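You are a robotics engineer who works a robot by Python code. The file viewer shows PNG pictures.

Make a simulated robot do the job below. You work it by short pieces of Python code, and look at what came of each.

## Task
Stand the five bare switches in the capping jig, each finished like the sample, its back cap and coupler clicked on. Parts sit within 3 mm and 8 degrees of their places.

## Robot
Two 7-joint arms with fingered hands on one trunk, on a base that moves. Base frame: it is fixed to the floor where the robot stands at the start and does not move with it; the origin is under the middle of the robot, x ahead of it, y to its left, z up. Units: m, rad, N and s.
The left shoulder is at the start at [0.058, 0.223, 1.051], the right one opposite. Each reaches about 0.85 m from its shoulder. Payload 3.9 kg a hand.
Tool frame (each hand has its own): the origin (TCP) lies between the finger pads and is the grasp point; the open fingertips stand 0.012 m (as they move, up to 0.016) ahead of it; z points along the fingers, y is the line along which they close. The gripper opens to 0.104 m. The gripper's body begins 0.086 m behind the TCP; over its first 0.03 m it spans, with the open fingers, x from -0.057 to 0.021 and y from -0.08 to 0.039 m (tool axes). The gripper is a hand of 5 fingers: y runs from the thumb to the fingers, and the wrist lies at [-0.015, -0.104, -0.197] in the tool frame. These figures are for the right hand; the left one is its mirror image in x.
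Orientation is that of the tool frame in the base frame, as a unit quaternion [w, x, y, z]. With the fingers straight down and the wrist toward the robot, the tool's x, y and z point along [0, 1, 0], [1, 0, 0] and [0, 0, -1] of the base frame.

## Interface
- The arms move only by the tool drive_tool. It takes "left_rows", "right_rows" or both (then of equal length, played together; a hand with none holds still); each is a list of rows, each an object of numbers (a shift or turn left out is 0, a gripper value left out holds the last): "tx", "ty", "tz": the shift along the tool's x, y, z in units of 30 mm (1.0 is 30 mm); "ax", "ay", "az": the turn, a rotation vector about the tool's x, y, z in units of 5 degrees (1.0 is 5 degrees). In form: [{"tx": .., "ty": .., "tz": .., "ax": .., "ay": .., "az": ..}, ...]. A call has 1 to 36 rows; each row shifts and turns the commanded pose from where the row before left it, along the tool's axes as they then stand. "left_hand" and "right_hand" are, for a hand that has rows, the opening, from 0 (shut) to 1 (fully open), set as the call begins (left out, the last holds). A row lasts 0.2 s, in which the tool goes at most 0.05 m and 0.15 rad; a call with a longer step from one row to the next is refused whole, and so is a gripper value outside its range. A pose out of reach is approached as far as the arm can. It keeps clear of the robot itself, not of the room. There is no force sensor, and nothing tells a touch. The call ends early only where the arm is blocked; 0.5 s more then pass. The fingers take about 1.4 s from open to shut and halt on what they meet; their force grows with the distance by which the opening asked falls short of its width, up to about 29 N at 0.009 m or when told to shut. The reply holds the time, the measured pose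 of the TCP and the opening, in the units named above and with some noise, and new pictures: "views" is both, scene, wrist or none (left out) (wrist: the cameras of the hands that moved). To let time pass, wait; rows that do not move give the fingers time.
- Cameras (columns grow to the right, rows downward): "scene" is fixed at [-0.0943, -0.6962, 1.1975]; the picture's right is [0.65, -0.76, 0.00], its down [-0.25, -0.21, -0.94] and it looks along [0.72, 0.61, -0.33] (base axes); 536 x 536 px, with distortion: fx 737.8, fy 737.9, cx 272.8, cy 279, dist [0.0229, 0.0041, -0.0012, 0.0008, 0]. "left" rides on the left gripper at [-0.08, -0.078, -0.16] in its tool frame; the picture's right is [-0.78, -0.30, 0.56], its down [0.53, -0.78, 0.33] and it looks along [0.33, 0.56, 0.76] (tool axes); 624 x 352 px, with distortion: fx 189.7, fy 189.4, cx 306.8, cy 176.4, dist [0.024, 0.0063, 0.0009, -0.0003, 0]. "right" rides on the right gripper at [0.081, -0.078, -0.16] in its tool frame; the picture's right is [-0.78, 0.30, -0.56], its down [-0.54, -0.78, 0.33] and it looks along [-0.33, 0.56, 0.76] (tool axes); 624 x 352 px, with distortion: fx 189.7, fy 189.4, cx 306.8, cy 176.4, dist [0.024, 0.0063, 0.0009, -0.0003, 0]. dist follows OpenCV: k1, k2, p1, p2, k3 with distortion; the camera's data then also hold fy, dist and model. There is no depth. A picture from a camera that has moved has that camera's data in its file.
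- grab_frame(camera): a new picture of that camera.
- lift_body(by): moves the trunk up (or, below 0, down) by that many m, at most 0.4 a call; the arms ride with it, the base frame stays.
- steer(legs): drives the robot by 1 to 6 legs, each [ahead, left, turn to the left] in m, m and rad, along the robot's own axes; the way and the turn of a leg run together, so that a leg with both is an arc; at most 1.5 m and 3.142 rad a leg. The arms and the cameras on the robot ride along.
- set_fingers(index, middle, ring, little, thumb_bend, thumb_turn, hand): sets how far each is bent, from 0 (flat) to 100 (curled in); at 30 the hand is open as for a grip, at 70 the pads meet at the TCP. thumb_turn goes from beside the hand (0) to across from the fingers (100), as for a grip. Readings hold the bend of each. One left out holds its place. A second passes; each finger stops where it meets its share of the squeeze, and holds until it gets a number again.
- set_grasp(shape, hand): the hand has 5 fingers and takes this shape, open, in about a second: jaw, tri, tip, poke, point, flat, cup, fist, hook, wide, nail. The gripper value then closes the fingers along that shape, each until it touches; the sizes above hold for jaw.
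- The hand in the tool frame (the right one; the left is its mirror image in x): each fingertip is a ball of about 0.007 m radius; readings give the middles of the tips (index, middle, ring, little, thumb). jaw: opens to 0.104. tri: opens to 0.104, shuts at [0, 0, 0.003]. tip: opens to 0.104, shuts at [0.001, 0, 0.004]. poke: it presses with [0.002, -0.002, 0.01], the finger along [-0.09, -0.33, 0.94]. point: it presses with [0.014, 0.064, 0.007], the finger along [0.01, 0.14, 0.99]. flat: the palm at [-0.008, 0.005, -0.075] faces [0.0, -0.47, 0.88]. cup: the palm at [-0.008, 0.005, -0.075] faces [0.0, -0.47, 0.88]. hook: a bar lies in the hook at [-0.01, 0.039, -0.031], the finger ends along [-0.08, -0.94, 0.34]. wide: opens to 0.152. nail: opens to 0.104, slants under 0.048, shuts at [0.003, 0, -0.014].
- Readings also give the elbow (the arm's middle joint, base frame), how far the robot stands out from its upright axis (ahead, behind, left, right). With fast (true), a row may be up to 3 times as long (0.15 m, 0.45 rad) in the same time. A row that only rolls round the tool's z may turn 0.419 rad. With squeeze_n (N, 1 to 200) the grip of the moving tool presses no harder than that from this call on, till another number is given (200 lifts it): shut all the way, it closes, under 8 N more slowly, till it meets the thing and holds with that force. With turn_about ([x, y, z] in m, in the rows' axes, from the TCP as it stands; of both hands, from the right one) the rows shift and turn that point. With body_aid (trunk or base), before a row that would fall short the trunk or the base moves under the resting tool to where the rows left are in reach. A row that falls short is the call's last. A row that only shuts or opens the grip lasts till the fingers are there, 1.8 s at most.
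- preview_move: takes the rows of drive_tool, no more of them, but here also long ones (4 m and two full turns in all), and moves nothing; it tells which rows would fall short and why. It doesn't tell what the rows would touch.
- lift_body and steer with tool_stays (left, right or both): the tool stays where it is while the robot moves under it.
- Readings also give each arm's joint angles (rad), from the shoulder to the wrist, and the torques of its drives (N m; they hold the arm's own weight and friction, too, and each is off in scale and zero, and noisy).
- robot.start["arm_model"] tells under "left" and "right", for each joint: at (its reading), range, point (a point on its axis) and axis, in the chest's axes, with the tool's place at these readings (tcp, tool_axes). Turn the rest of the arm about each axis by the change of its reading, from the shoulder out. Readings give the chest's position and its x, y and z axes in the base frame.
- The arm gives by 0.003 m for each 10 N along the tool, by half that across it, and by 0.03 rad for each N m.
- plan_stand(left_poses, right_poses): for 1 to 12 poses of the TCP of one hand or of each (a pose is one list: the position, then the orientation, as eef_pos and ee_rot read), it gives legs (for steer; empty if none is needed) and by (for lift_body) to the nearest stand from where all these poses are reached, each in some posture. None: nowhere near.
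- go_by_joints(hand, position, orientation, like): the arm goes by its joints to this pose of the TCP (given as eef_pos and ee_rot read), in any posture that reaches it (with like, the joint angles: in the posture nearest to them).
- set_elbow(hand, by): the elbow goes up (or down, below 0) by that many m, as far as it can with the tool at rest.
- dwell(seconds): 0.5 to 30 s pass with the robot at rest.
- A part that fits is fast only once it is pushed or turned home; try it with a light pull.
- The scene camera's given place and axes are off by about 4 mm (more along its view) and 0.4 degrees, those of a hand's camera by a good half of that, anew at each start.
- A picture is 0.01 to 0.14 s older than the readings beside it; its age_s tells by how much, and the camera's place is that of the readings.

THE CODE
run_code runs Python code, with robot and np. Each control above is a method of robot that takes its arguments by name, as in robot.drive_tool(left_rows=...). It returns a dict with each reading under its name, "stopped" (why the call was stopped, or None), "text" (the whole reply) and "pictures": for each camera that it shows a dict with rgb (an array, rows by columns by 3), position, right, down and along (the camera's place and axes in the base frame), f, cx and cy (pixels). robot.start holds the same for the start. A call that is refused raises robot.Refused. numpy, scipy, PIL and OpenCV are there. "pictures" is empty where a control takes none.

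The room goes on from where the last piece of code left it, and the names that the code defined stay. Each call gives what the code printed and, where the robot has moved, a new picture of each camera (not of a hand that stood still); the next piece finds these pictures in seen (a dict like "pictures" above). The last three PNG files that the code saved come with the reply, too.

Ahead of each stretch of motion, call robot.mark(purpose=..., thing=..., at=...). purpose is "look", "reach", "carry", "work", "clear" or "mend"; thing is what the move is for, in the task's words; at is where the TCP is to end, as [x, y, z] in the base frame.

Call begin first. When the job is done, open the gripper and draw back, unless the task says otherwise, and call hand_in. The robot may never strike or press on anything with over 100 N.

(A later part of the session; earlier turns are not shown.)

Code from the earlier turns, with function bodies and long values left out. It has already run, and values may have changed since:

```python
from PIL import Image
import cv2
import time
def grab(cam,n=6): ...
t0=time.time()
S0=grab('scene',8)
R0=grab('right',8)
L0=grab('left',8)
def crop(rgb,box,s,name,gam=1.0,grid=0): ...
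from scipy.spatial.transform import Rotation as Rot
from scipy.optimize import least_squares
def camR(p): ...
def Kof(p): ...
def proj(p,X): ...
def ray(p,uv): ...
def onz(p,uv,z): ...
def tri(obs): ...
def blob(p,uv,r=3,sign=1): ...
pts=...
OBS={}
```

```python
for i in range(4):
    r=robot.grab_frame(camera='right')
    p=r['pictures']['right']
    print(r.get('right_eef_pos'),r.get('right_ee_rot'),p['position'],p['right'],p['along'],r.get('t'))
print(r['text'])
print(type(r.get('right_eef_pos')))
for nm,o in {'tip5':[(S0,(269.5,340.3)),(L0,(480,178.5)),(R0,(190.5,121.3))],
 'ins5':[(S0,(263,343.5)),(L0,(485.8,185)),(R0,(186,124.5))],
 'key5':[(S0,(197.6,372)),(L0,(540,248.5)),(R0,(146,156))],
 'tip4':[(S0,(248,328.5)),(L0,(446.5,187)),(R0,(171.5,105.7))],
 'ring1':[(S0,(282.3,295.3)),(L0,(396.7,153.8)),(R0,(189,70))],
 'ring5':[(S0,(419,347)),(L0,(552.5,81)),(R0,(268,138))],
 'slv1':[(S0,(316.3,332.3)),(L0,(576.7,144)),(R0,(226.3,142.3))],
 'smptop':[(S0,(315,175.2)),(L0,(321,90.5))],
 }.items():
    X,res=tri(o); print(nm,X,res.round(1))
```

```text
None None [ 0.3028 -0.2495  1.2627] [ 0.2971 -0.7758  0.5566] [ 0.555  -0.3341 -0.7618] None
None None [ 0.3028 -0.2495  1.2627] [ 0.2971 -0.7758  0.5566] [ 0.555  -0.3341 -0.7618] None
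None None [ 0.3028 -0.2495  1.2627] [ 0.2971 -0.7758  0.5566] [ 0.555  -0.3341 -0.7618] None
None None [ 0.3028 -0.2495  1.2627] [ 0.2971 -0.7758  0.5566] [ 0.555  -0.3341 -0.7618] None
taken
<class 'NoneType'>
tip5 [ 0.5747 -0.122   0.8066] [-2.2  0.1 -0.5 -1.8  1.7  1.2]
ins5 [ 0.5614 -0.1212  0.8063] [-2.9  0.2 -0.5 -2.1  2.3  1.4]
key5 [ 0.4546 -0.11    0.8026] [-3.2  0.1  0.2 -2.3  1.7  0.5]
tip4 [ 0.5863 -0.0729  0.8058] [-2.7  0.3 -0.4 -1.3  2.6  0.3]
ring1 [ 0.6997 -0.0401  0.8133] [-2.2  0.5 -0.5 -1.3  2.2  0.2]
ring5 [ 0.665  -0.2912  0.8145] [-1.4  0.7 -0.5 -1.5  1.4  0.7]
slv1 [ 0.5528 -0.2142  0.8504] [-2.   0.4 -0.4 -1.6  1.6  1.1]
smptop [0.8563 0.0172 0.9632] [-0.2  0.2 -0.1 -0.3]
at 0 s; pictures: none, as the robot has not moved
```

```python
from scipy.ndimage import map_coordinates, gaussian_filter1d
def unit(v): v=np.asarray(v,float); return v/np.linalg.norm(v)
def basis(a):
    a=unit(a); e=np.array([1.,0,0]) if abs(a[0])<.8 else np.array([0,1.,0])
    u=unit(e-a*(e@a)); return u,np.cross(a,u)
def proj2(p,X): return np.atleast_2d(proj(p,X))
# feature -> 3D points and tangents.  ('c',h,r,part,n)  part: all/near/far ; ('l',h0,r0,h1,r1,n)
def fpts(C,o,a,f):
    a=unit(a); o=np.asarray(o,float)
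    if f[0]=='c':
        _,h,r,part,n=f[:5]; c=o+a*h; v=C-c; u=unit(v-a*(v@a)); w=np.cross(a,u)
        if part=='all': t=np.linspace(0,2*np.pi,n,endpoint=False)
        elif part=='near': t=np.linspace(-1.15,1.15,n)
        elif part=='far': t=np.pi+np.linspace(-1.15,1.15,n)
        else: t=np.linspace(part[0],part[1],n)
        rad=np.cos(t)[:,None]*u+np.sin(t)[:,None]*w
        return c+r*rad, -np.sin(t)[:,None]*u+np.cos(t)[:,None]*w
    _,h0,r0,h1,r1,n=f[:6]; sides=f[6] if len(f)>6 else (1,-1)
    v=C-o; hc=v@a; vp=v-a*hc; d=np.linalg.norm(vp); u=vp/d; w=np.cross(a,u)
    k=(r1-r0)/(h1-h0); cs=np.clip((r0+k*(hc-h0))/d,-.99,.99); sn=np.sqrt(1-cs*cs)
    s=np.linspace(0,1,n); Xs=[];Ts=[]
    for sg in sides:
        rad=cs*u+sg*sn*w
        Xs.append(o+(h0+(h1-h0)*s)[:,None]*a+(r0+(r1-r0)*s)[:,None]*rad); Ts.append(np.tile(sg*unit(a+k*rad),(n,1)))
    return np.vstack(Xs),np.vstack(Ts)
def fuv(p,o,a,feats,normals=False):
    L=[fpts(p['position'],o,a,f) for f in feats]
    X=np.vstack([l[0] for l in L]); uv=proj2(p,X)
    if not normals: return uv
    T=np.vstack([l[1] for l in L]); t=proj2(p,X+1e-4*T)-uv; t/=np.linalg.norm(t,axis=1)[:,None]
    return uv,np.stack([t[:,1],-t[:,0]],1)
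def img(p): return p['f32'] if 'f32' in p else p['rgb'].astype(np.float32)
def edges(p,uv,n,R=1.5,thr=6):
    I=img(p); s=np.arange(-R-1,R+1.01,.125)
    xs=uv[:,0,None]+n[:,0,None]*s; ys=uv[:,1,None]+n[:,1,None]*s
    if '_sp' not in p:
        from scipy.ndimage import spline_filter
        p['_sp']=[spline_filter(I[...,c].astype(float),3) for c in range(3)]
    pr=np.stack([map_coordinates(p['_sp'][c],[ys,xs],order=3,prefilter=False,mode='nearest') for c in range(3)],2)
    g=np.linalg.norm(gaussian_filter1d(pr,3,axis=1,order=1,mode='nearest'),axis=2)*8/1.73
    ok=np.abs(s)<=R
    pk=(g[:,1:-1]>=g[:,:-2])&(g[:,1:-1]>g[:,2:]); pk=np.pad(pk,((0,0),(1,1)))
    sc=g*pk*ok*np.exp(-.5*(s/(R*1.2))**2)
    i=np.clip(sc.argmax(1),1,len(s)-2); j=np.arange(len(uv))
    a,b,c=g[j,i-1],g[j,i],g[j,i+1]; off=s[i]+.125*np.clip(.5*(a-c)/(a-2*b+c-1e-9),-1,1)
    H,W=I.shape[:2]
    w=(sc.max(1)>thr)*np.clip(b/25,0,1)*((uv[:,0]>2)&(uv[:,0]<W-3)&(uv[:,1]>2)&(uv[:,1]<H-3))
    return uv+n*off[:,None],w
def adj(p,d):
    # d: 3 shift (camera axes, m), 3 turn (camera axes, rad)
    q={k:v for k,v in p.items()}; M=camR(p)
    q['position']=p['position']+M.T@d[:3]
    M2=(M.T@Rot.from_rotvec(d[3:6]).as_matrix()).T
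    q['right'],q['down'],q['along']=M2
    return q
def fit(model,x0,Rs=(3,2,1.2,1.0),prior=None,scale=.3,xs=1e-3):
    # model(x)-> list of (pic,o,a,feats)
    x=np.array(x0,float)
    for R in Rs:
        M=[]
        for p,o,a,fe in model(x):
            uv,n=fuv(p,o,a,fe,True); e,w=edges(p,uv,n,R); M.append((e,n,w))
        def res(x):
            r=[((fuv(p,o,a,fe)-e)*n).sum(1)*w for (p,o,a,fe),(e,n,w) in zip(model(x),M)]
            r=np.concatenate(r); sc=max(scale,R/4)
            r=np.sign(r)*sc*np.sqrt(np.log1p((r/sc)**2))
            return np.concatenate([r,prior(x)]) if prior else r
        s=least_squares(res,x,x_scale=xs,max_nfev=15); x=s.x
    fit.rms=np.sqrt(np.mean(s.fun**2)); fit.n=sum((m[2]>0).sum() for m in M); fit.J=s.jac; fit.M=M
    return x
def prep(p):
    from scipy.ndimage import spline_filter
    I=img(p); p['_sp']=[spline_filter(I[...,c].astype(float),3) for c in range(3)]; return p
def show(p,items,box=None,s=None,name=None,gam=.6,pad=10,pts=None,size=700):
    uvs=[fuv(p,o,a,fe) for o,a,fe in items]
    if pts is not None: uvs.append(proj2(p,pts))
    uv=np.vstack(uvs); H,W=p['rgb'].shape[:2]
    if box is None:
        box=(max(0,int(uv[:,0].min())-pad),max(0,int(uv[:,1].min())-pad),min(W,int(uv[:,0].max())+pad),min(H,int(uv[:,1].max())+pad))
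    if s is None: s=max(1,int(size/max(box[2]-box[0],box[3]-box[1])))
    a=crop(p['rgb'],box,s,None,gam,10)
    for u,v in uv: cv2.circle(a,(int(round((u-box[0]+.5)*s-.5)),int(round((v-box[1]+.5)*s-.5))),1,(255,0,0),-1)
    if name: Image.fromarray(a).save(name)
    return a
def side(ims,name):
    H=max(i.shape[0] for i in ims)
    Image.fromarray(np.hstack([np.pad(i,((0,H-i.shape[0]),(0,4),(0,0))) for i in ims])).save(name)
for p in (S0,R0,L0): prep(p)
Z=np.array([0,0,1.])
# point bundle first
pts={'jigFL':[(0,(250.3,303)),(1,(164.3,66)),(2,(386.1,174.2))],
'jigFR':[(0,(430.3,375.6)),(1,(271.4,155.2)),(2,(602.7,81))],
'jigBR':[(0,(457.6,361.8)),(1,(280.4,143.4)),(2,(567.6,61.7))],
'trayFL':[(0,(213,400.5)),(1,(165.1,185.5))],
'trayBL':[(1,(217.5,140)),(2,(522.3,157))],
'trayFR':[(0,(377.8,496)),(1,(259,247.2))],
'smpFL':[(0,(274.8,269.6)),(1,(172,19.9)),(2,(334.6,150.2))],
'smpFR':[(0,(323.8,287.5)),(1,(211,55.9)),(2,(373.3,128.9))],
'ins5':[(0,(263,343.5)),(2,(485.8,185)),(1,(186,124.5))],
'key5':[(0,(197.6,372)),(2,(540,248.5)),(1,(146,156))],
'ring1':[(0,(282.3,295.3)),(2,(396.7,153.8)),(1,(189,70))],
'ring5':[(0,(419,347)),(2,(552.5,81)),(1,(268,138))],
'slv1':[(0,(316.3,332.3)),(2,(576.7,144)),(1,(226.3,142.3))],
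'slv5':[(0,(447.5,385.6)),(1,(288,191.5))],
'smptop':[(0,(315,175.2)),(2,(321,90.5))]}
C0=[S0,R0,L0]; names=list(pts)
X0=np.array([tri([(C0[i],uv) for i,uv in pts[k]])[0] for k in names])
sig=np.array([.003,.003,.005,.005,.005,.005]+[.0018,.0018,.0028,.003,.003,.003]*2)
def resB(x):
    cs=[adj(C0[i],x[6*i:6*i+6]) for i in range(3)]; X=x[18:].reshape(-1,3)
    r=[(proj(cs[i],X[j])-uv)/.35 for j,k in enumerate(names) for i,uv in pts[k]]
    zz=dict(zip(names,X[:,2]))
    ex=[zz['jigFL']-zz['jigFR'],zz['jigBR']-zz['jigFR'],zz['trayFL']-zz['trayBL'],zz['trayFL']-zz['trayFR'],zz['ring1']-zz['ring5'],zz['slv1']-zz['slv5'],zz['smpFL']-zz['smpFR']]
    return np.concatenate(r+[x[:18]/sig,np.array(ex)/.0002])
s=least_squares(resB,np.r_[np.zeros(18),X0.ravel()],x_scale=1e-3)
DC=s.x[:18].reshape(3,6); print(DC*1000, np.sqrt(np.mean(s.fun**2)))
cov=np.linalg.inv(s.jac.T@s.jac); sd=np.sqrt(np.diag(cov))
for j,k in enumerate(names): print(k,s.x[18+3*j:21+3*j],sd[18+3*j:21+3*j]*1000)
XB=dict(zip(names,s.x[18:].reshape(-1,3)))
```

```text
[[-0.9702 -1.9289 -0.4311  1.0777 -6.2798  0.992 ]
 [ 0.5927  0.5296 -0.9365  0.9052  0.0035  2.9155]
 [ 0.2821  0.0736  2.9891  0.6423  2.3254 -2.1261]] 0.5790265897723319
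jigFL [0.6708 0.0044 0.8026] [2.7791 2.0005 3.3204]
jigFR [ 0.6294 -0.3216  0.8026] [2.5052 1.767  3.315 ]
jigBR [ 0.6852 -0.3287  0.8026] [2.7855 1.831  3.3234]
trayFL [ 0.4199 -0.1666  0.8016] [1.7975 1.5516 3.0621]
trayBL [ 0.5764 -0.1861  0.8015] [2.2459 1.5555 3.0688]
trayFR [ 0.3896 -0.4027  0.8015] [1.7772 1.8872 3.0608]
smpFL [0.8192 0.0826 0.8002] [3.9655 2.5435 3.7123]
smpFR [ 0.803  -0.0341  0.8001] [3.7565 2.0031 3.7078]
ins5 [ 0.5589 -0.1183  0.81  ] [2.1565 1.5505 3.1454]
key5 [ 0.4539 -0.1072  0.8051] [1.8226 1.5258 3.0554]
ring1 [ 0.6939 -0.0388  0.8184] [2.8706 1.8419 3.2516]
ring5 [ 0.6618 -0.2867  0.8184] [2.638  1.7034 3.2452]
slv1 [ 0.5513 -0.2104  0.8537] [2.0773 1.4844 2.8837]
slv5 [ 0.5274 -0.3943  0.8537] [2.1234 1.9129 2.8857]
smptop [0.8441 0.0175 0.969 ] [4.1741 2.1541 2.8944]
at 0 s; pictures: none, as the robot has not moved
```

```python
CS=[adj(C0[i],DC[i]) for i in range(3)]
Sc,Rc,Lc=CS
# rings
ring0=[XB['ring1']+(XB['ring5']-XB['ring1'])*i/4 for i in range(5)]
def ringf(Ro,Ri,H,cam):
    if cam==0: return [('c',0,Ro,'far',14),('c',-H,Ro,'near',10),('l',-H+.002,Ro,-.002,Ro,4),('c',0,Ri,'near',10)]
    return [('c',0,Ro,'far',10),('c',0,Ri,'near',8)]
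def m(x): return [(CS[c],np.r_[x[4+2*i:6+2*i],x[0]],Z,ringf(*x[1:4],c)) for i in range(5) for c in range(3)]
x=fit(m,np.r_[.8184,.0177,.012,.016,np.array(ring0)[:,:2].ravel()],Rs=(1.5,1,1))
print(x,fit.rms); RING=np.c_[x[4:].reshape(5,2),np.full(5,x[0])]; RD=x[1:4]
print(np.linalg.norm(np.diff(RING,axis=0),axis=1))
show(Sc,[(RING[i],Z,ringf(*RD,0)) for i in range(5)],name='a.png',size=1300)
# switches
keyS=[(104.3,315.2),(97.7,338.3),(136,343),(172,355),(197.6,372)]
keyL=[(376.5,273.2),(425.5,297),(447.5,272),(485.5,254.3),(540,248.5)]
insS=[(164.5,294.5),(163,314.3),(201.5,319.8),(240.3,331.3),(263,343.5)]
insL=[(356.3,223),(393,237),(414.5,213),(450.3,193.5),(485.8,185)]
SW=[]
for i in range(5):
    k,r1=tri([(Sc,keyS[i]),(Lc,keyL[i])]); t,r2=tri([(Sc,insS[i]),(Lc,insL[i])]); SW.append((k,unit(t-k)))
    print(k,t,np.linalg.norm(t-k),r1.round(1),r2.round(1))
def ax(yaw,pit): return np.array([np.cos(yaw)*np.cos(pit),np.sin(yaw)*np.cos(pit),np.sin(pit)])
def swf(d,cam):
    r0,r1,L,rw=d
    F=[('l',.050+.008,rw,.102,rw,14)]
    if cam==0: F+=[('l',.002,r0,.012,r0,4,(-1,)),('l',.035,r1,L-.002,r1,5,(-1,)),('c',0,r0,(1.7,4.5),10),('c',L,r1,(-1.3,-.4),4),('c',L,r1,(.4,1.1),4)]
    if cam==2: F+=[('l',.002,r0,.012,r0,4),('l',.035,r1,L-.002,r1,5),('c',L,r1,(-1.3,-.4),4),('c',L,r1,(.4,1.3),4),('c',0,r0,'near',8)]
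    if cam==1: F+=[('l',.002,r0,.012,r0,4,(-1,)),('l',.035,r1,L-.002,r1,5,(-1,))]
    return F
def m(x): return [(CS[c],x[4+5*i:7+5*i],ax(*x[7+5*i:9+5*i]),swf(x[:4],c)) for i in range(5) for c in range(3)]
x0=np.r_[.0095,.0115,.047,.002,np.concatenate([np.r_[k,np.arctan2(a[1],a[0]),np.arcsin(a[2])] for k,a in SW])]
x=fit(m,x0,Rs=(1.5,1,1)); print(x[:4],fit.rms); print(x[4:].reshape(5,5)); SWD=x[:4]
SW=[(v[:3],ax(*v[3:])) for v in x[4:].reshape(5,5)]
show(Sc,[(k,a,swf(SWD,0)) for k,a in SW],name='b.png',size=1400)
show(Lc,[(k,a,swf(SWD,2)) for k,a in SW],name='c.png',size=1400)
```

```text
[ 0.8186  0.017   0.0115  0.0163  0.6949 -0.039   0.6865 -0.1009  0.6785 -0.1629  0.6705 -0.2249  0.6624 -0.2867] 0.1813894944010584
[0.0624 0.0625 0.0625 0.0624]
[0.4955 0.1275 0.8049] [0.6011 0.1179 0.8089] 0.10613472873159586 [ 0.3  0.  -0.1  0.3] [ 0. -0. -0.  0.]
[0.4379 0.0664 0.8054] [0.5449 0.06   0.8084] 0.10722408794073378 [ 0.1  0.  -0.   0.1] [-1.   0.1  0.4 -1.4]
[0.4601 0.0141 0.8061] [0.5665 0.0019 0.8087] 0.10709830336355457 [ 0.4 -0.  -0.1  0.5] [-0.  0.  0. -0.]
[ 0.4663 -0.0483  0.8055] [ 0.5702 -0.0687  0.8095] 0.10598179641832574 [ 0.3 -0.  -0.1  0.4] [ 0.1 -0.  -0.   0.1]
[ 0.4538 -0.107   0.8052] [ 0.5588 -0.1187  0.8098] 0.10574916308961466 [ 0.1 -0.  -0.   0.2] [-0.2  0.1  0.  -0.3]
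[0.0096 0.0108 0.0472 0.002 ] 0.22106273515895125
[[ 0.4946  0.1269  0.8056 -0.0933  0.0351]
 [ 0.438   0.0664  0.8054 -0.0853  0.0498]
 [ 0.4597  0.0145  0.8051 -0.1341  0.0504]
 [ 0.4656 -0.0484  0.8056 -0.1998  0.0429]
 [ 0.4538 -0.1073  0.8055 -0.1151  0.0454]]
at 0 s; pictures: a.png, b.png, c.png
```

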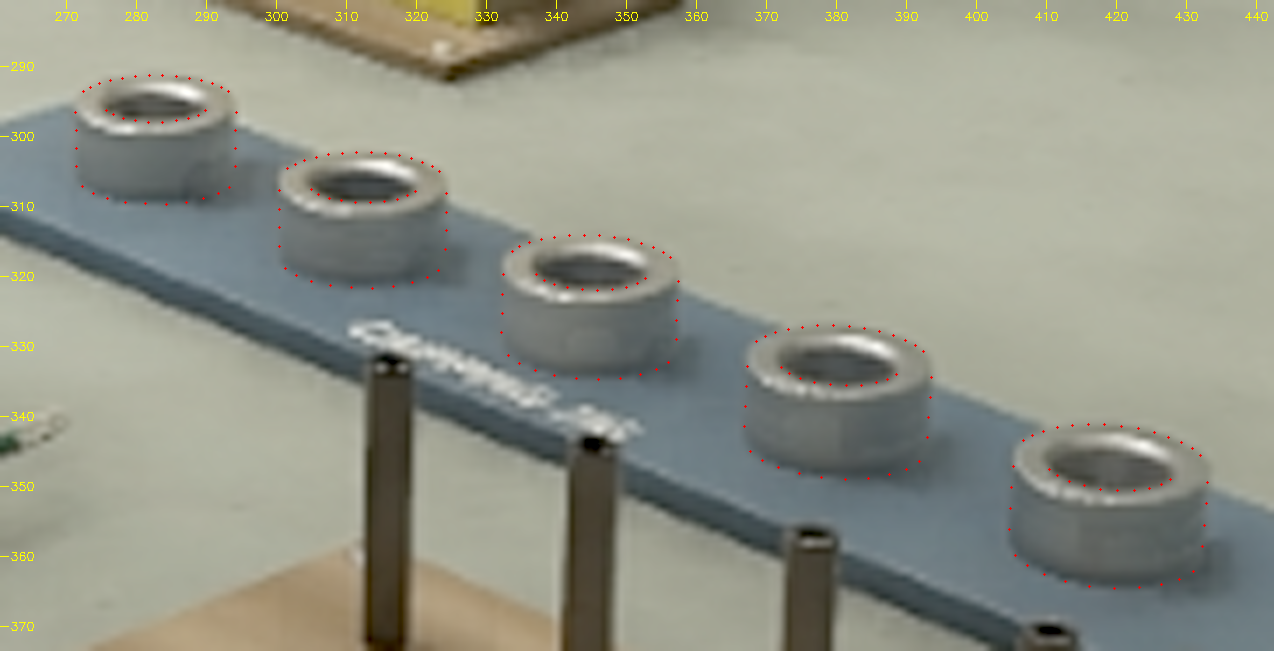

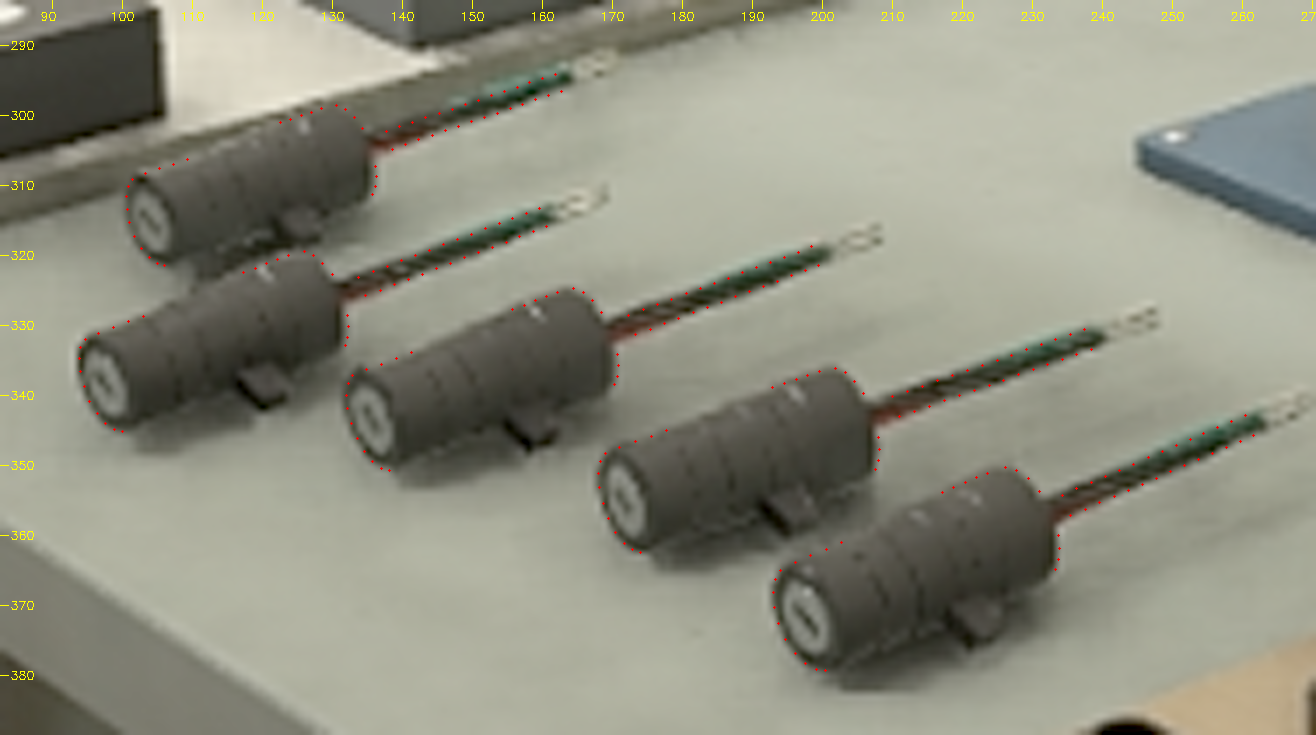

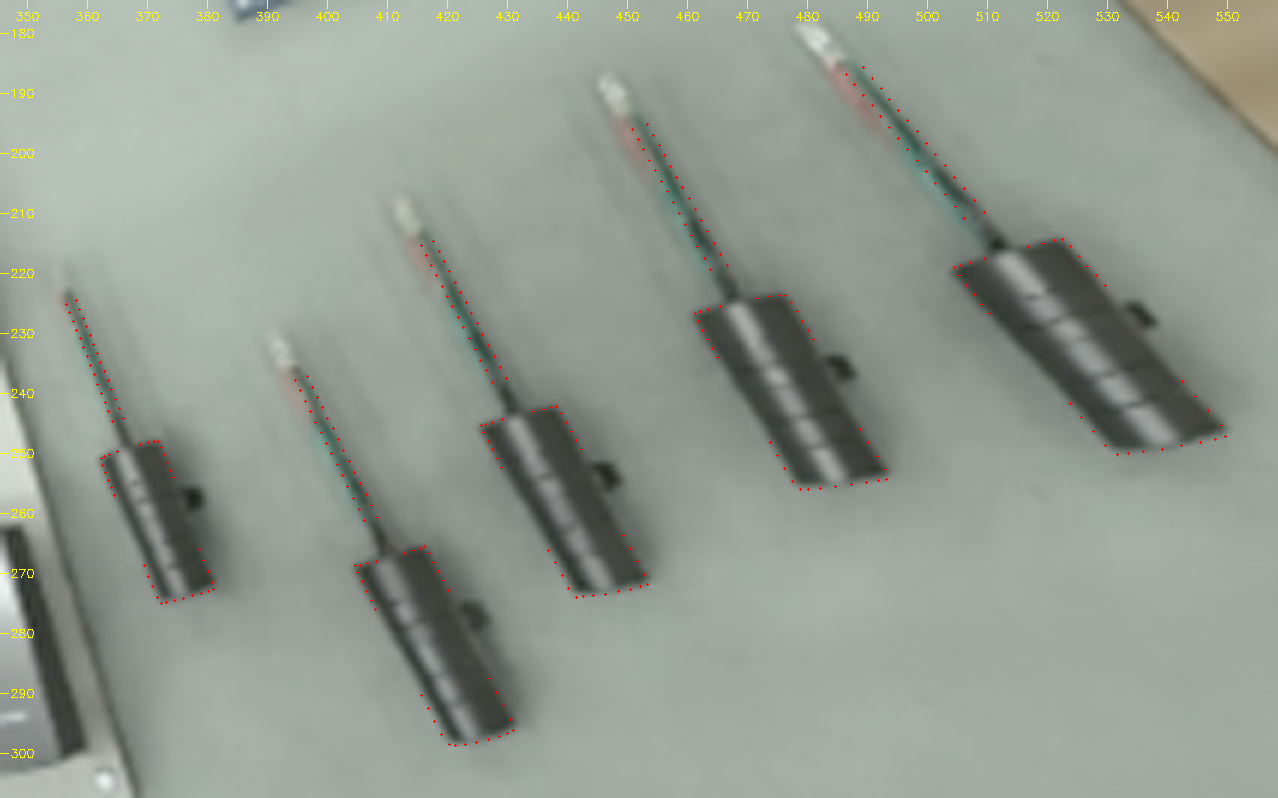

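```python
ZT=0.8008
capS=[(243.7,388),(280.7,377.7),(302,419.7),(376,416.7),(372,457.3)]
capR=[(186.8,183.3),(205.3,167.7),(224.7,209.3),(254.7,197.5),(258,232.3)]
cpS=[(309.5,381.5),(287.7,395.5),(342.3,387),(354,430.5),(402,434.6)]
cpR=[(224.3,177),(215.5,192),(241.3,180.2),(251,217.3),(269.3,216)]
slS=[(316.3,332.3),(345.3,343.8),(376.3,356.7),(410.5,370.5),(447.5,385.6)]
CAP=np.array([tri([(Sc,a),(Rc,b)])[0] for a,b in zip(capS,capR)]); print(CAP)
CP=np.array([tri([(Sc,a),(Rc,b)])[0] for a,b in zip(cpS,cpR)]); print(CP)
SL=np.array([onz(Sc,a,.8537) for a in slS]); print(SL)
print('posts',[onz(Sc,a,ZT+.008) for a in [(271,410),(335,445)]])
# origin at top of each part
def slf(d,cam):
    r,L=d
    return [('l',-L+.003,r,-.003,r,12),('c',0,r,'far',3),('c',-L,r,'near',3)]
def m(x): return [(CS[c],np.r_[x[3+2*i:5+2*i],x[2]],Z,slf(x[:2],c)) for i in range(5) for c in range(3) if c<2 or i==0]
x=fit(m,np.r_[.004,.053,.8537,SL[:,:2].ravel()],Rs=(1.5,1,1)); print('sleeve',x,fit.rms); SLD=x[:2]; SL=np.c_[x[3:].reshape(5,2),np.full(5,x[2])]
def cpf(d,cam):
    rt,rb,h1,H=d
    if cam==0: return [('c',0,rt,'all',12),('l',-H+.001,rb,-h1-.001,rb,5),('c',-H,rb,'near',5),('l',-h1+.003,rt,-.001,rt,2)]
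    return [('c',0,rt,'far',7),('l',-H+.001,rb,-h1-.001,rb,2)]
def m(x): return [(CS[c],np.r_[x[5+2*i:7+2*i],x[4]],Z,cpf(x[:4],c)) for i in range(5) for c in range(2)]
x=fit(m,np.r_[.0063,.0073,.008,.023,CP[:,2].mean(),CP[:,:2].ravel()],Rs=(1.5,1,1)); print('coupler',x,fit.rms); CPD=x[:4]; CP=np.c_[x[5:].reshape(5,2),np.full(5,x[4])]
def capf(d,cam):
    R,h1,h2,rn,rh=d
    if cam==0: return [('l',-h2+.001,R,-h1-.001,R,3),('c',-h2,R,'near',10),('c',-h1,R,(1.8,2.4),3),('c',-h1,R,(-2.4,-1.8),3),('c',0,rh,'near',5),('c',0,rn,'far',5)]
    return [('c',-h2,R,'near',8),('c',-h1,R,'far',8)]
def m(x): return [(CS[c],x[5+3*i:8+3*i],Z,capf(x[:5],c)) for i in range(5) for c in range(2)]
x=fit(m,np.r_[.013,.0065,.013,.006,.0046,CAP.ravel()],Rs=(1.5,1,1)); print('cap',x[:5],fit.rms); CAPD=x[:5]; CAP=x[5:].reshape(5,3); print(CAP)
show(Sc,[(c,Z,capf(CAPD,0)) for c in CAP]+[(c,Z,cpf(CPD,0)) for c in CP]+[(c,Z,slf(SLD,0)) for c in SL],name='a.png',size=1600)
show(Rc,[(c,Z,capf(CAPD,1)) for c in CAP]+[(c,Z,cpf(CPD,1)) for c in CP]+[(c,Z,slf(SLD,1)) for c in SL],name='b.png',size=1200)
ZTab=.796
print('table edge',[onz(Rc,a,ZTab) for a in [(0,124),(253.5,270.5),(309,172)]])
print('board',[onz(Lc,a,ZTab+.008) for a in [(327,172),(368,307)]], [onz(Lc,a,ZTab+.035) for a in [(345,262),(354,300)]])
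print('base',[onz(Rc,a,.28) for a in [(0,246),(60,244),(105,255),(124,278)]])
```

```text
[[ 0.4377 -0.197   0.8204]
 [ 0.49   -0.206   0.8157]
 [ 0.4257 -0.2882  0.82  ]
 [ 0.4875 -0.3365  0.8142]
 [ 0.4143 -0.3796  0.8196]]
[[ 0.4879 -0.2495  0.8261]
 [ 0.4474 -0.2519  0.8261]
 [ 0.5015 -0.2843  0.8257]
 [ 0.4341 -0.3461  0.8261]
 [ 0.4578 -0.3852  0.8258]]
[[ 0.5506 -0.2107  0.8537]
 [ 0.5454 -0.2561  0.8537]
 [ 0.539  -0.302   0.8537]
 [ 0.5334 -0.3481  0.8537]
 [ 0.5275 -0.3941  0.8537]]
posts [array([ 0.4357, -0.2382,  0.8088]), array([ 0.4237, -0.3312,  0.8088])]
sleeve [ 0.0041  0.0521  0.8535  0.5513 -0.2103  0.5446 -0.2567  0.5384 -0.3027  0.5326 -0.3486  0.5268 -0.3946] 0.20696774016141248
coupler [ 0.0063  0.0071  0.3168  0.0243  0.8254  0.4888 -0.2488  0.448  -0.2513  0.5021 -0.2838  0.4348 -0.3456  0.458  -0.3851] 0.2029886307729832
cap [0.0131 0.0059 0.0124 0.0054 0.0047] 0.18685921768405223
[[ 0.4386 -0.1958  0.8194]
 [ 0.4923 -0.2044  0.8141]
 [ 0.4269 -0.2876  0.819 ]
 [ 0.4885 -0.3364  0.8137]
 [ 0.4139 -0.3804  0.8198]]
table edge [array([0.4006, 0.0485, 0.796 ]), array([ 0.3415, -0.4142,  0.796 ]), array([ 0.6632, -0.4565,  0.796 ])]
board [array([0.7669, 0.1311, 0.804 ]), array([0.4498, 0.1721, 0.804 ])] [array([0.5341, 0.1711, 0.831 ]), array([0.4683, 0.183 , 0.831 ])]
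base [array([0.2198, 0.121 , 0.28  ]), array([0.2588, 0.0301, 0.28  ]), array([ 0.2647, -0.0823,  0.28  ]), array([ 0.2208, -0.1731,  0.28  ])]
at 0 s; pictures: a.png, b.png
```

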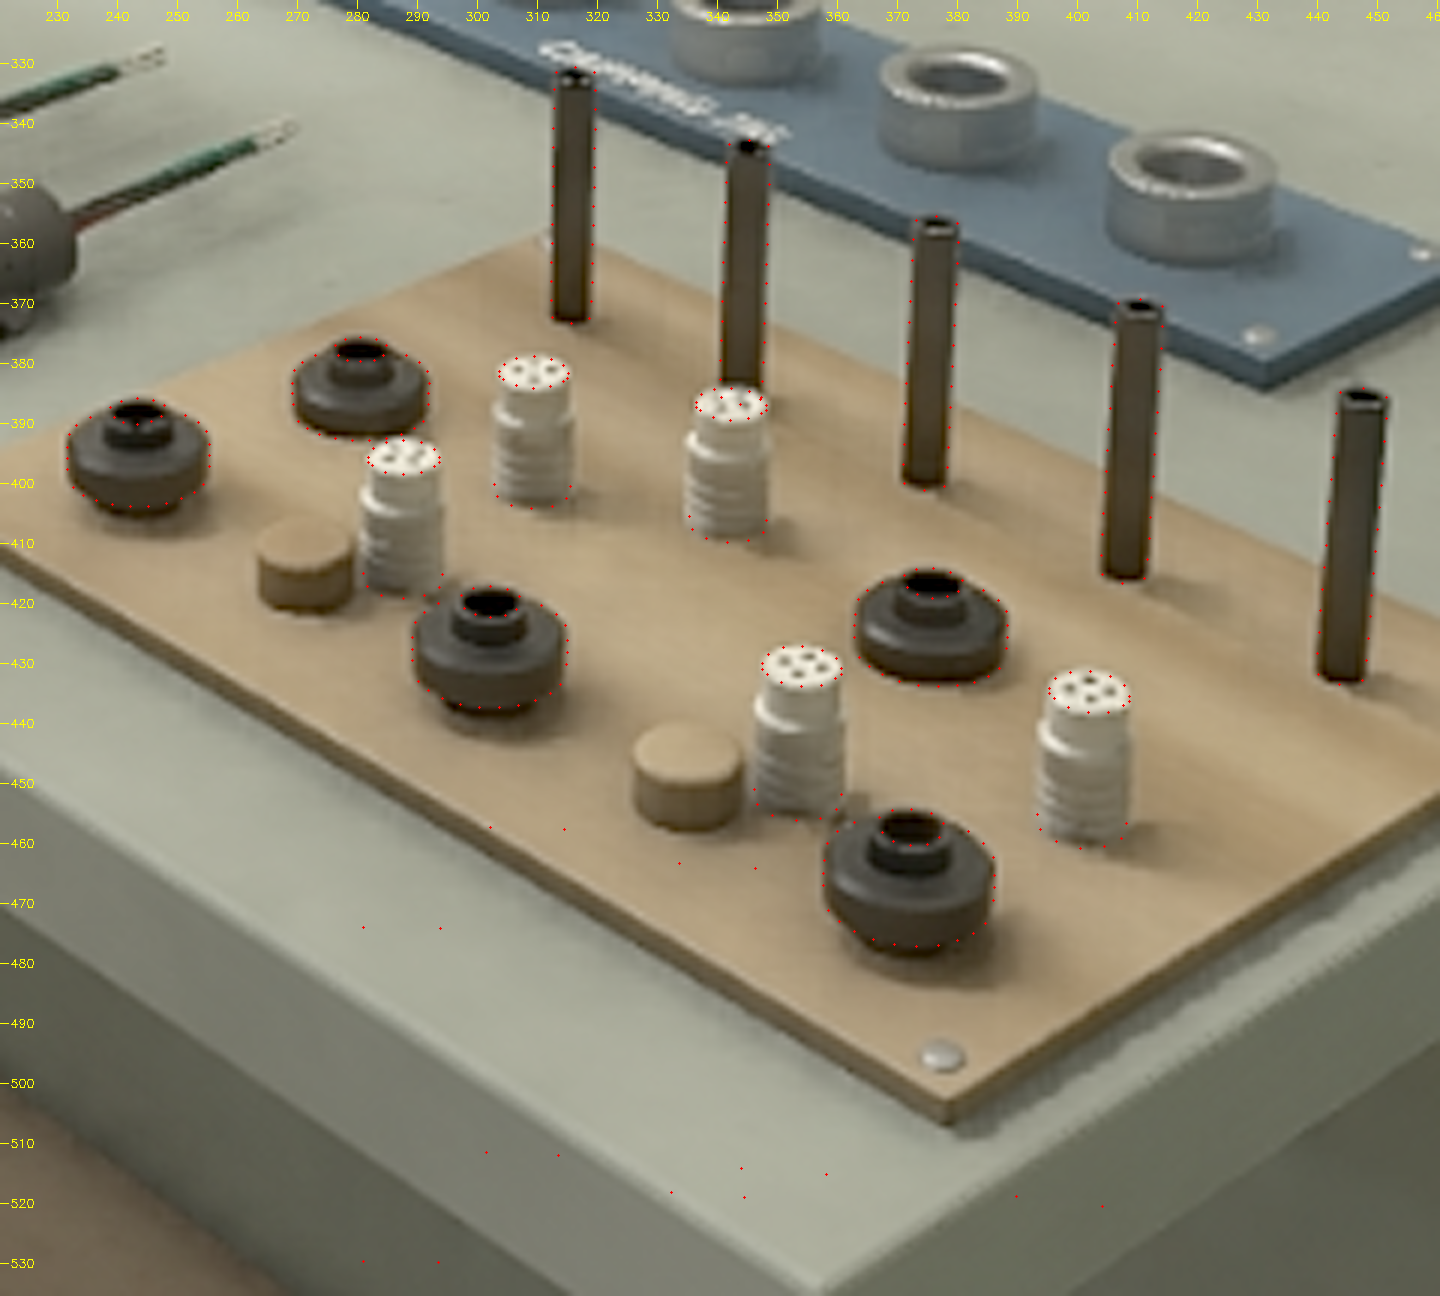

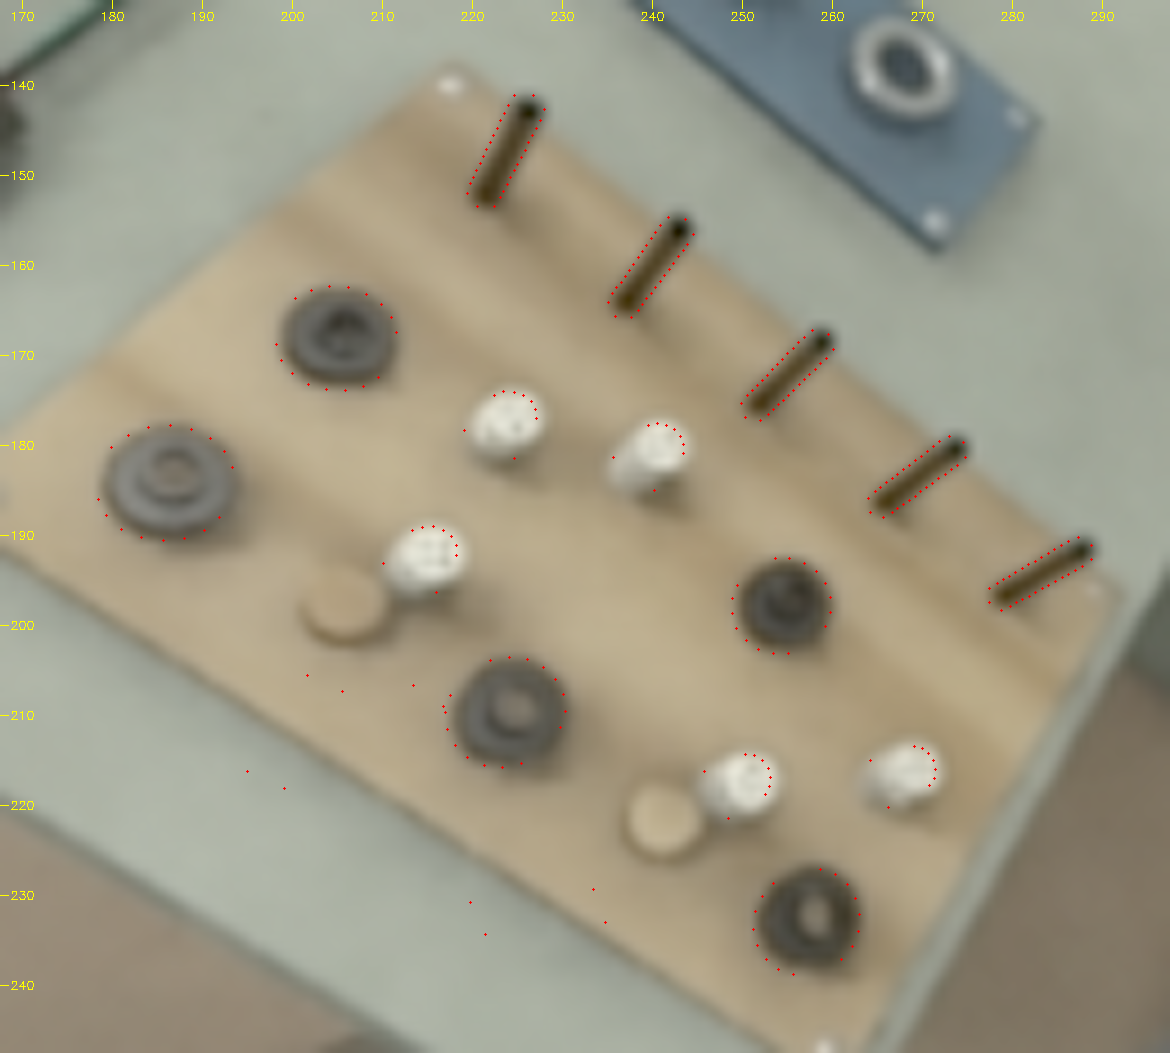

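```python
CPD[2]=.008
AM=robot.start['arm_model']
def chestT(rd):
    M=np.array(rd['chest axes']).T; U,_,Vt=np.linalg.svd(M); return U@Vt,np.array(rd['chest position'])
def rotm(a,t):
    K=np.array([[0,-a[2],a[1]],[a[2],0,-a[0]],[-a[1],a[0],0]]); return np.eye(3)+np.sin(t)*K+(1-np.cos(t))*K@K
for h in AM:
    AM[h]['_a']=np.array([unit(a) for a in AM[h]['axis']]); AM[h]['_p']=np.array(AM[h]['point']); AM[h]['_r']=np.array(AM[h]['range'])
    U,_,Vt=np.linalg.svd(np.array(AM[h]['tool_axes']).T); AM[h]['_T']=U@Vt
def fk(h,q,ch):
    A=AM[h]; R,t=ch; R=R.copy(); t=t.copy(); P=[];Ax=[]
    for i in range(7):
        P.append(R@A['_p'][i]+t); Ax.append(R@A['_a'][i])
        Ri=rotm(A['_a'][i],q[i]-A['at'][i]); t=t+R@(A['_p'][i]-Ri@A['_p'][i]); R=R@Ri
    return R@np.array(A['tcp'])+t,R@A['_T'],np.array(P),np.array(Ax)
def ik(h,p,R,q0,ch,it=60,mar=.05):
    q=np.array(q0,float); lo,hi=AM[h]['_r'].T; lo=lo+mar; hi=hi-mar
    for k in range(it):
        pp,RR,P,Ax=fk(h,q,ch)
        e=np.r_[p-pp,.25*Rot.from_matrix(R@RR.T).as_rotvec()]
        if np.linalg.norm(e)<2e-4: break
        J=np.vstack([np.cross(Ax,pp-P).T,.25*Ax.T])
        dq=J.T@np.linalg.solve(J@J.T+1e-4*np.eye(6),e)
        blk=((q<=lo+1e-6)&(dq<0))|((q>=hi-1e-6)&(dq>0))
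        if blk.any():
            J[:,blk]=0; dq=J.T@np.linalg.solve(J@J.T+1e-4*np.eye(6),e)
        dq*=min(1,.4/np.abs(dq).max()); q=np.clip(q+dq,lo,hi)
    return q,np.linalg.norm(e)
rng=np.random.default_rng(0)
def ikall(h,p,R,ch,n=12):
    lo,hi=AM[h]['_r'].T; out=[]
    for k in range(n):
        q,e=ik(h,p,R,lo+(hi-lo)*rng.uniform(.1,.9,7),ch,40)
        if e<5e-4: out.append(q)
    return out
def marg(h,q): lo,hi=AM[h]['_r'].T; return np.minimum(q-lo,hi-q).min()
CH0=chestT(robot.start)
print(fk('right',robot.start['right_joint angles'],CH0)[:3])
def frame(y,z): y=unit(y); z=unit(z); y=unit(y-z*(y@z)); return np.c_[np.cross(y,z),y,z]
def quat(R): q=Rot.from_matrix(R).as_quat(); return [float(q[3]),float(q[0]),float(q[1]),float(q[2])]
def Rq(q): return Rot.from_quat([q[1],q[2],q[3],q[0]]).as_matrix()
def swpick(i,sgn,a):
    k,w=SW[i]; l=unit(np.cross(Z,w)); up=np.cross(w,l); a=np.radians(a)
    return k+w*.039,frame(sgn*l,-np.cos(a)*up-np.sin(a)*w)
def place(j,sgn,a,az):
    az=np.radians(az); f=np.array([np.cos(az),np.sin(az),0]); l=np.cross(Z,f); a=np.radians(a)
    return RING[j]+[0,0,.023],frame(sgn*l,np.cos(a)*f-np.sin(a)*Z)
def chmove(ch,dx,dy,th=0,dz=0): Rz=rotm(Z,th); return Rz@ch[0],Rz@ch[1]+[dx,dy,dz]
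t0=time.time()
for h,sgn,a in [('right',-1,35),('left',1,35),('left',-1,25)]:
  for dx,dy in [(0,0),(.1,0),(.1,.12),(.1,-.12)]:
    ch=chmove(CH0,dx,dy); o=[]
    for i in (0,2,4):
        s=ikall(h,*swpick(i,sgn,a),ch,8); o.append(round(max([marg(h,q) for q in s]),2) if s else None)
    o2=[]
    for j in (0,4):
      for az in (-40,0,40):
        s=ikall(h,*place(j,sgn,a,az),ch,5); o2.append(round(max([marg(h,q) for q in s]),2) if s else None)
    print(h,sgn,a,dx,dy,o,o2)
print(time.time()-t0)
```

```text
(array([ 0.38  , -0.3289,  1.1056]), array([[ 0.0001,  1.    , -0.    ],
       [ 1.    , -0.0001, -0.0001],
       [-0.0001, -0.    , -1.    ]]), array([[ 0.058 , -0.1536,  1.0516],
       [ 0.058 , -0.2231,  1.0516],
       [ 0.0463, -0.3093,  1.0975],
       [ 0.0354, -0.5068,  1.2153],
       [ 0.1163, -0.4638,  1.2525],
       [ 0.2756, -0.3439,  1.3028],
       [ 0.3087, -0.3439,  1.2588]]))
right -1 35 0 0 [None, None, np.float64(0.05)] [None, np.float64(0.2), np.float64(0.29), np.float64(0.16), np.float64(0.37), np.float64(0.56)]
right -1 35 0.1 0 [None, None, np.float64(0.2)] [None, np.float64(0.29), np.float64(0.36), np.float64(0.11), np.float64(0.05), np.float64(0.38)]
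right -1 35 0.1 0.12 [np.float64(0.05), np.float64(0.06), np.float64(0.21)] [np.float64(0.06), np.float64(0.29), np.float64(0.45), np.float64(0.08), np.float64(0.45), np.float64(0.57)]
right -1 35 0.1 -0.12 [None, None, np.float64(0.15)] [None, None, np.float64(0.41), np.float64(0.05), np.float64(0.22), np.float64(0.33)]
left 1 35 0 0 [np.float64(0.05), None, None] [np.float64(0.25), np.float64(0.09), None, None, None, None]
left 1 35 0.1 0 [np.float64(0.2), np.float64(0.07), None] [np.float64(0.13), np.float64(0.06), None, None, None, None]
left 1 35 0.1 0.12 [np.float64(0.05), None, None] [np.float64(0.09), None, None, None, None, None]
left 1 35 0.1 -0.12 [np.float64(0.21), np.float64(0.14), np.float64(0.05)] [np.float64(0.18), np.float64(0.07), np.float64(0.05), np.float64(0.19), None, None]
left -1 25 0 0 [np.float64(0.55), np.float64(0.47), np.float64(0.31)] [np.float64(0.52), np.float64(0.46), np.float64(0.09), None, None, None]
left -1 25 0.1 0 [np.float64(0.5), np.float64(0.28), np.float64(0.43)] [np.float64(0.86), np.float64(0.67), np.float64(0.4), np.float64(0.31), np.float64(0.12), None]
left -1 25 0.1 0.12 [np.float64(0.52), np.float64(0.57), np.float64(0.14)] [np.float64(0.65), np.float64(0.08), np.float64(0.11), None, None, None]
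left -1 25 0.1 -0.12 [np.float64(0.51), np.float64(0.17), np.float64(0.48)] [np.float64(0.6), np.float64(0.55), np.float64(0.58), np.float64(0.68), np.float64(0.51), np.float64(0.06)]
21.28827142715454
at 0 s; pictures: none, as the robot has not moved
```

```python
def pl(p,R): return [float(v) for v in p]+quat(R)
for a in (30,40):
    ps=[pl(*swpick(i,-1,a)) for i in (0,1,2,3,4)]+[pl(*place(j,-1,a,0)) for j in (0,4)]
    print(a,'R',robot.plan_stand(right_poses=ps)['text'])
    ps=[pl(*swpick(i,1,a)) for i in (0,1,2,3,4)]+[pl(*place(j,1,a,-30)) for j in (0,4)]
    print(a,'L',robot.plan_stand(left_poses=ps)['text'])
rd=robot.start
Rr=Rq(rd['right_ee_rot']); pr=np.array(rd['right_eef_pos'])
tips=pr+np.array(rd['right_fingertips'])@Rr.T
show(Sc,[],box=(230,0,430,190),s=6,pts=np.vstack([tips,pr,pr+Rr@[0,0,-.075]]),name='a.png',gam=.5)
show(Rc,[],box=(240,110,500,320),s=5,pts=np.vstack([tips,pr,pr+Rr@[0,0,-.075]]),name='b.png',gam=.5)
```

```text
30 R legs: [[0.15, 0.15, 0.0]]
by: 0.0
30 L legs: [[0.075, -0.075, 0.0], [0.0, 0.0, -0.262]]
by: 0.0
40 R legs: [[0.225, 0.15, 0.0]]
by: 0.0
40 L legs: [[0.15, -0.075, 0.0], [0.0, 0.0, -0.262]]
by: 0.0
at 0 s; pictures: scene, a.png, b.png
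```

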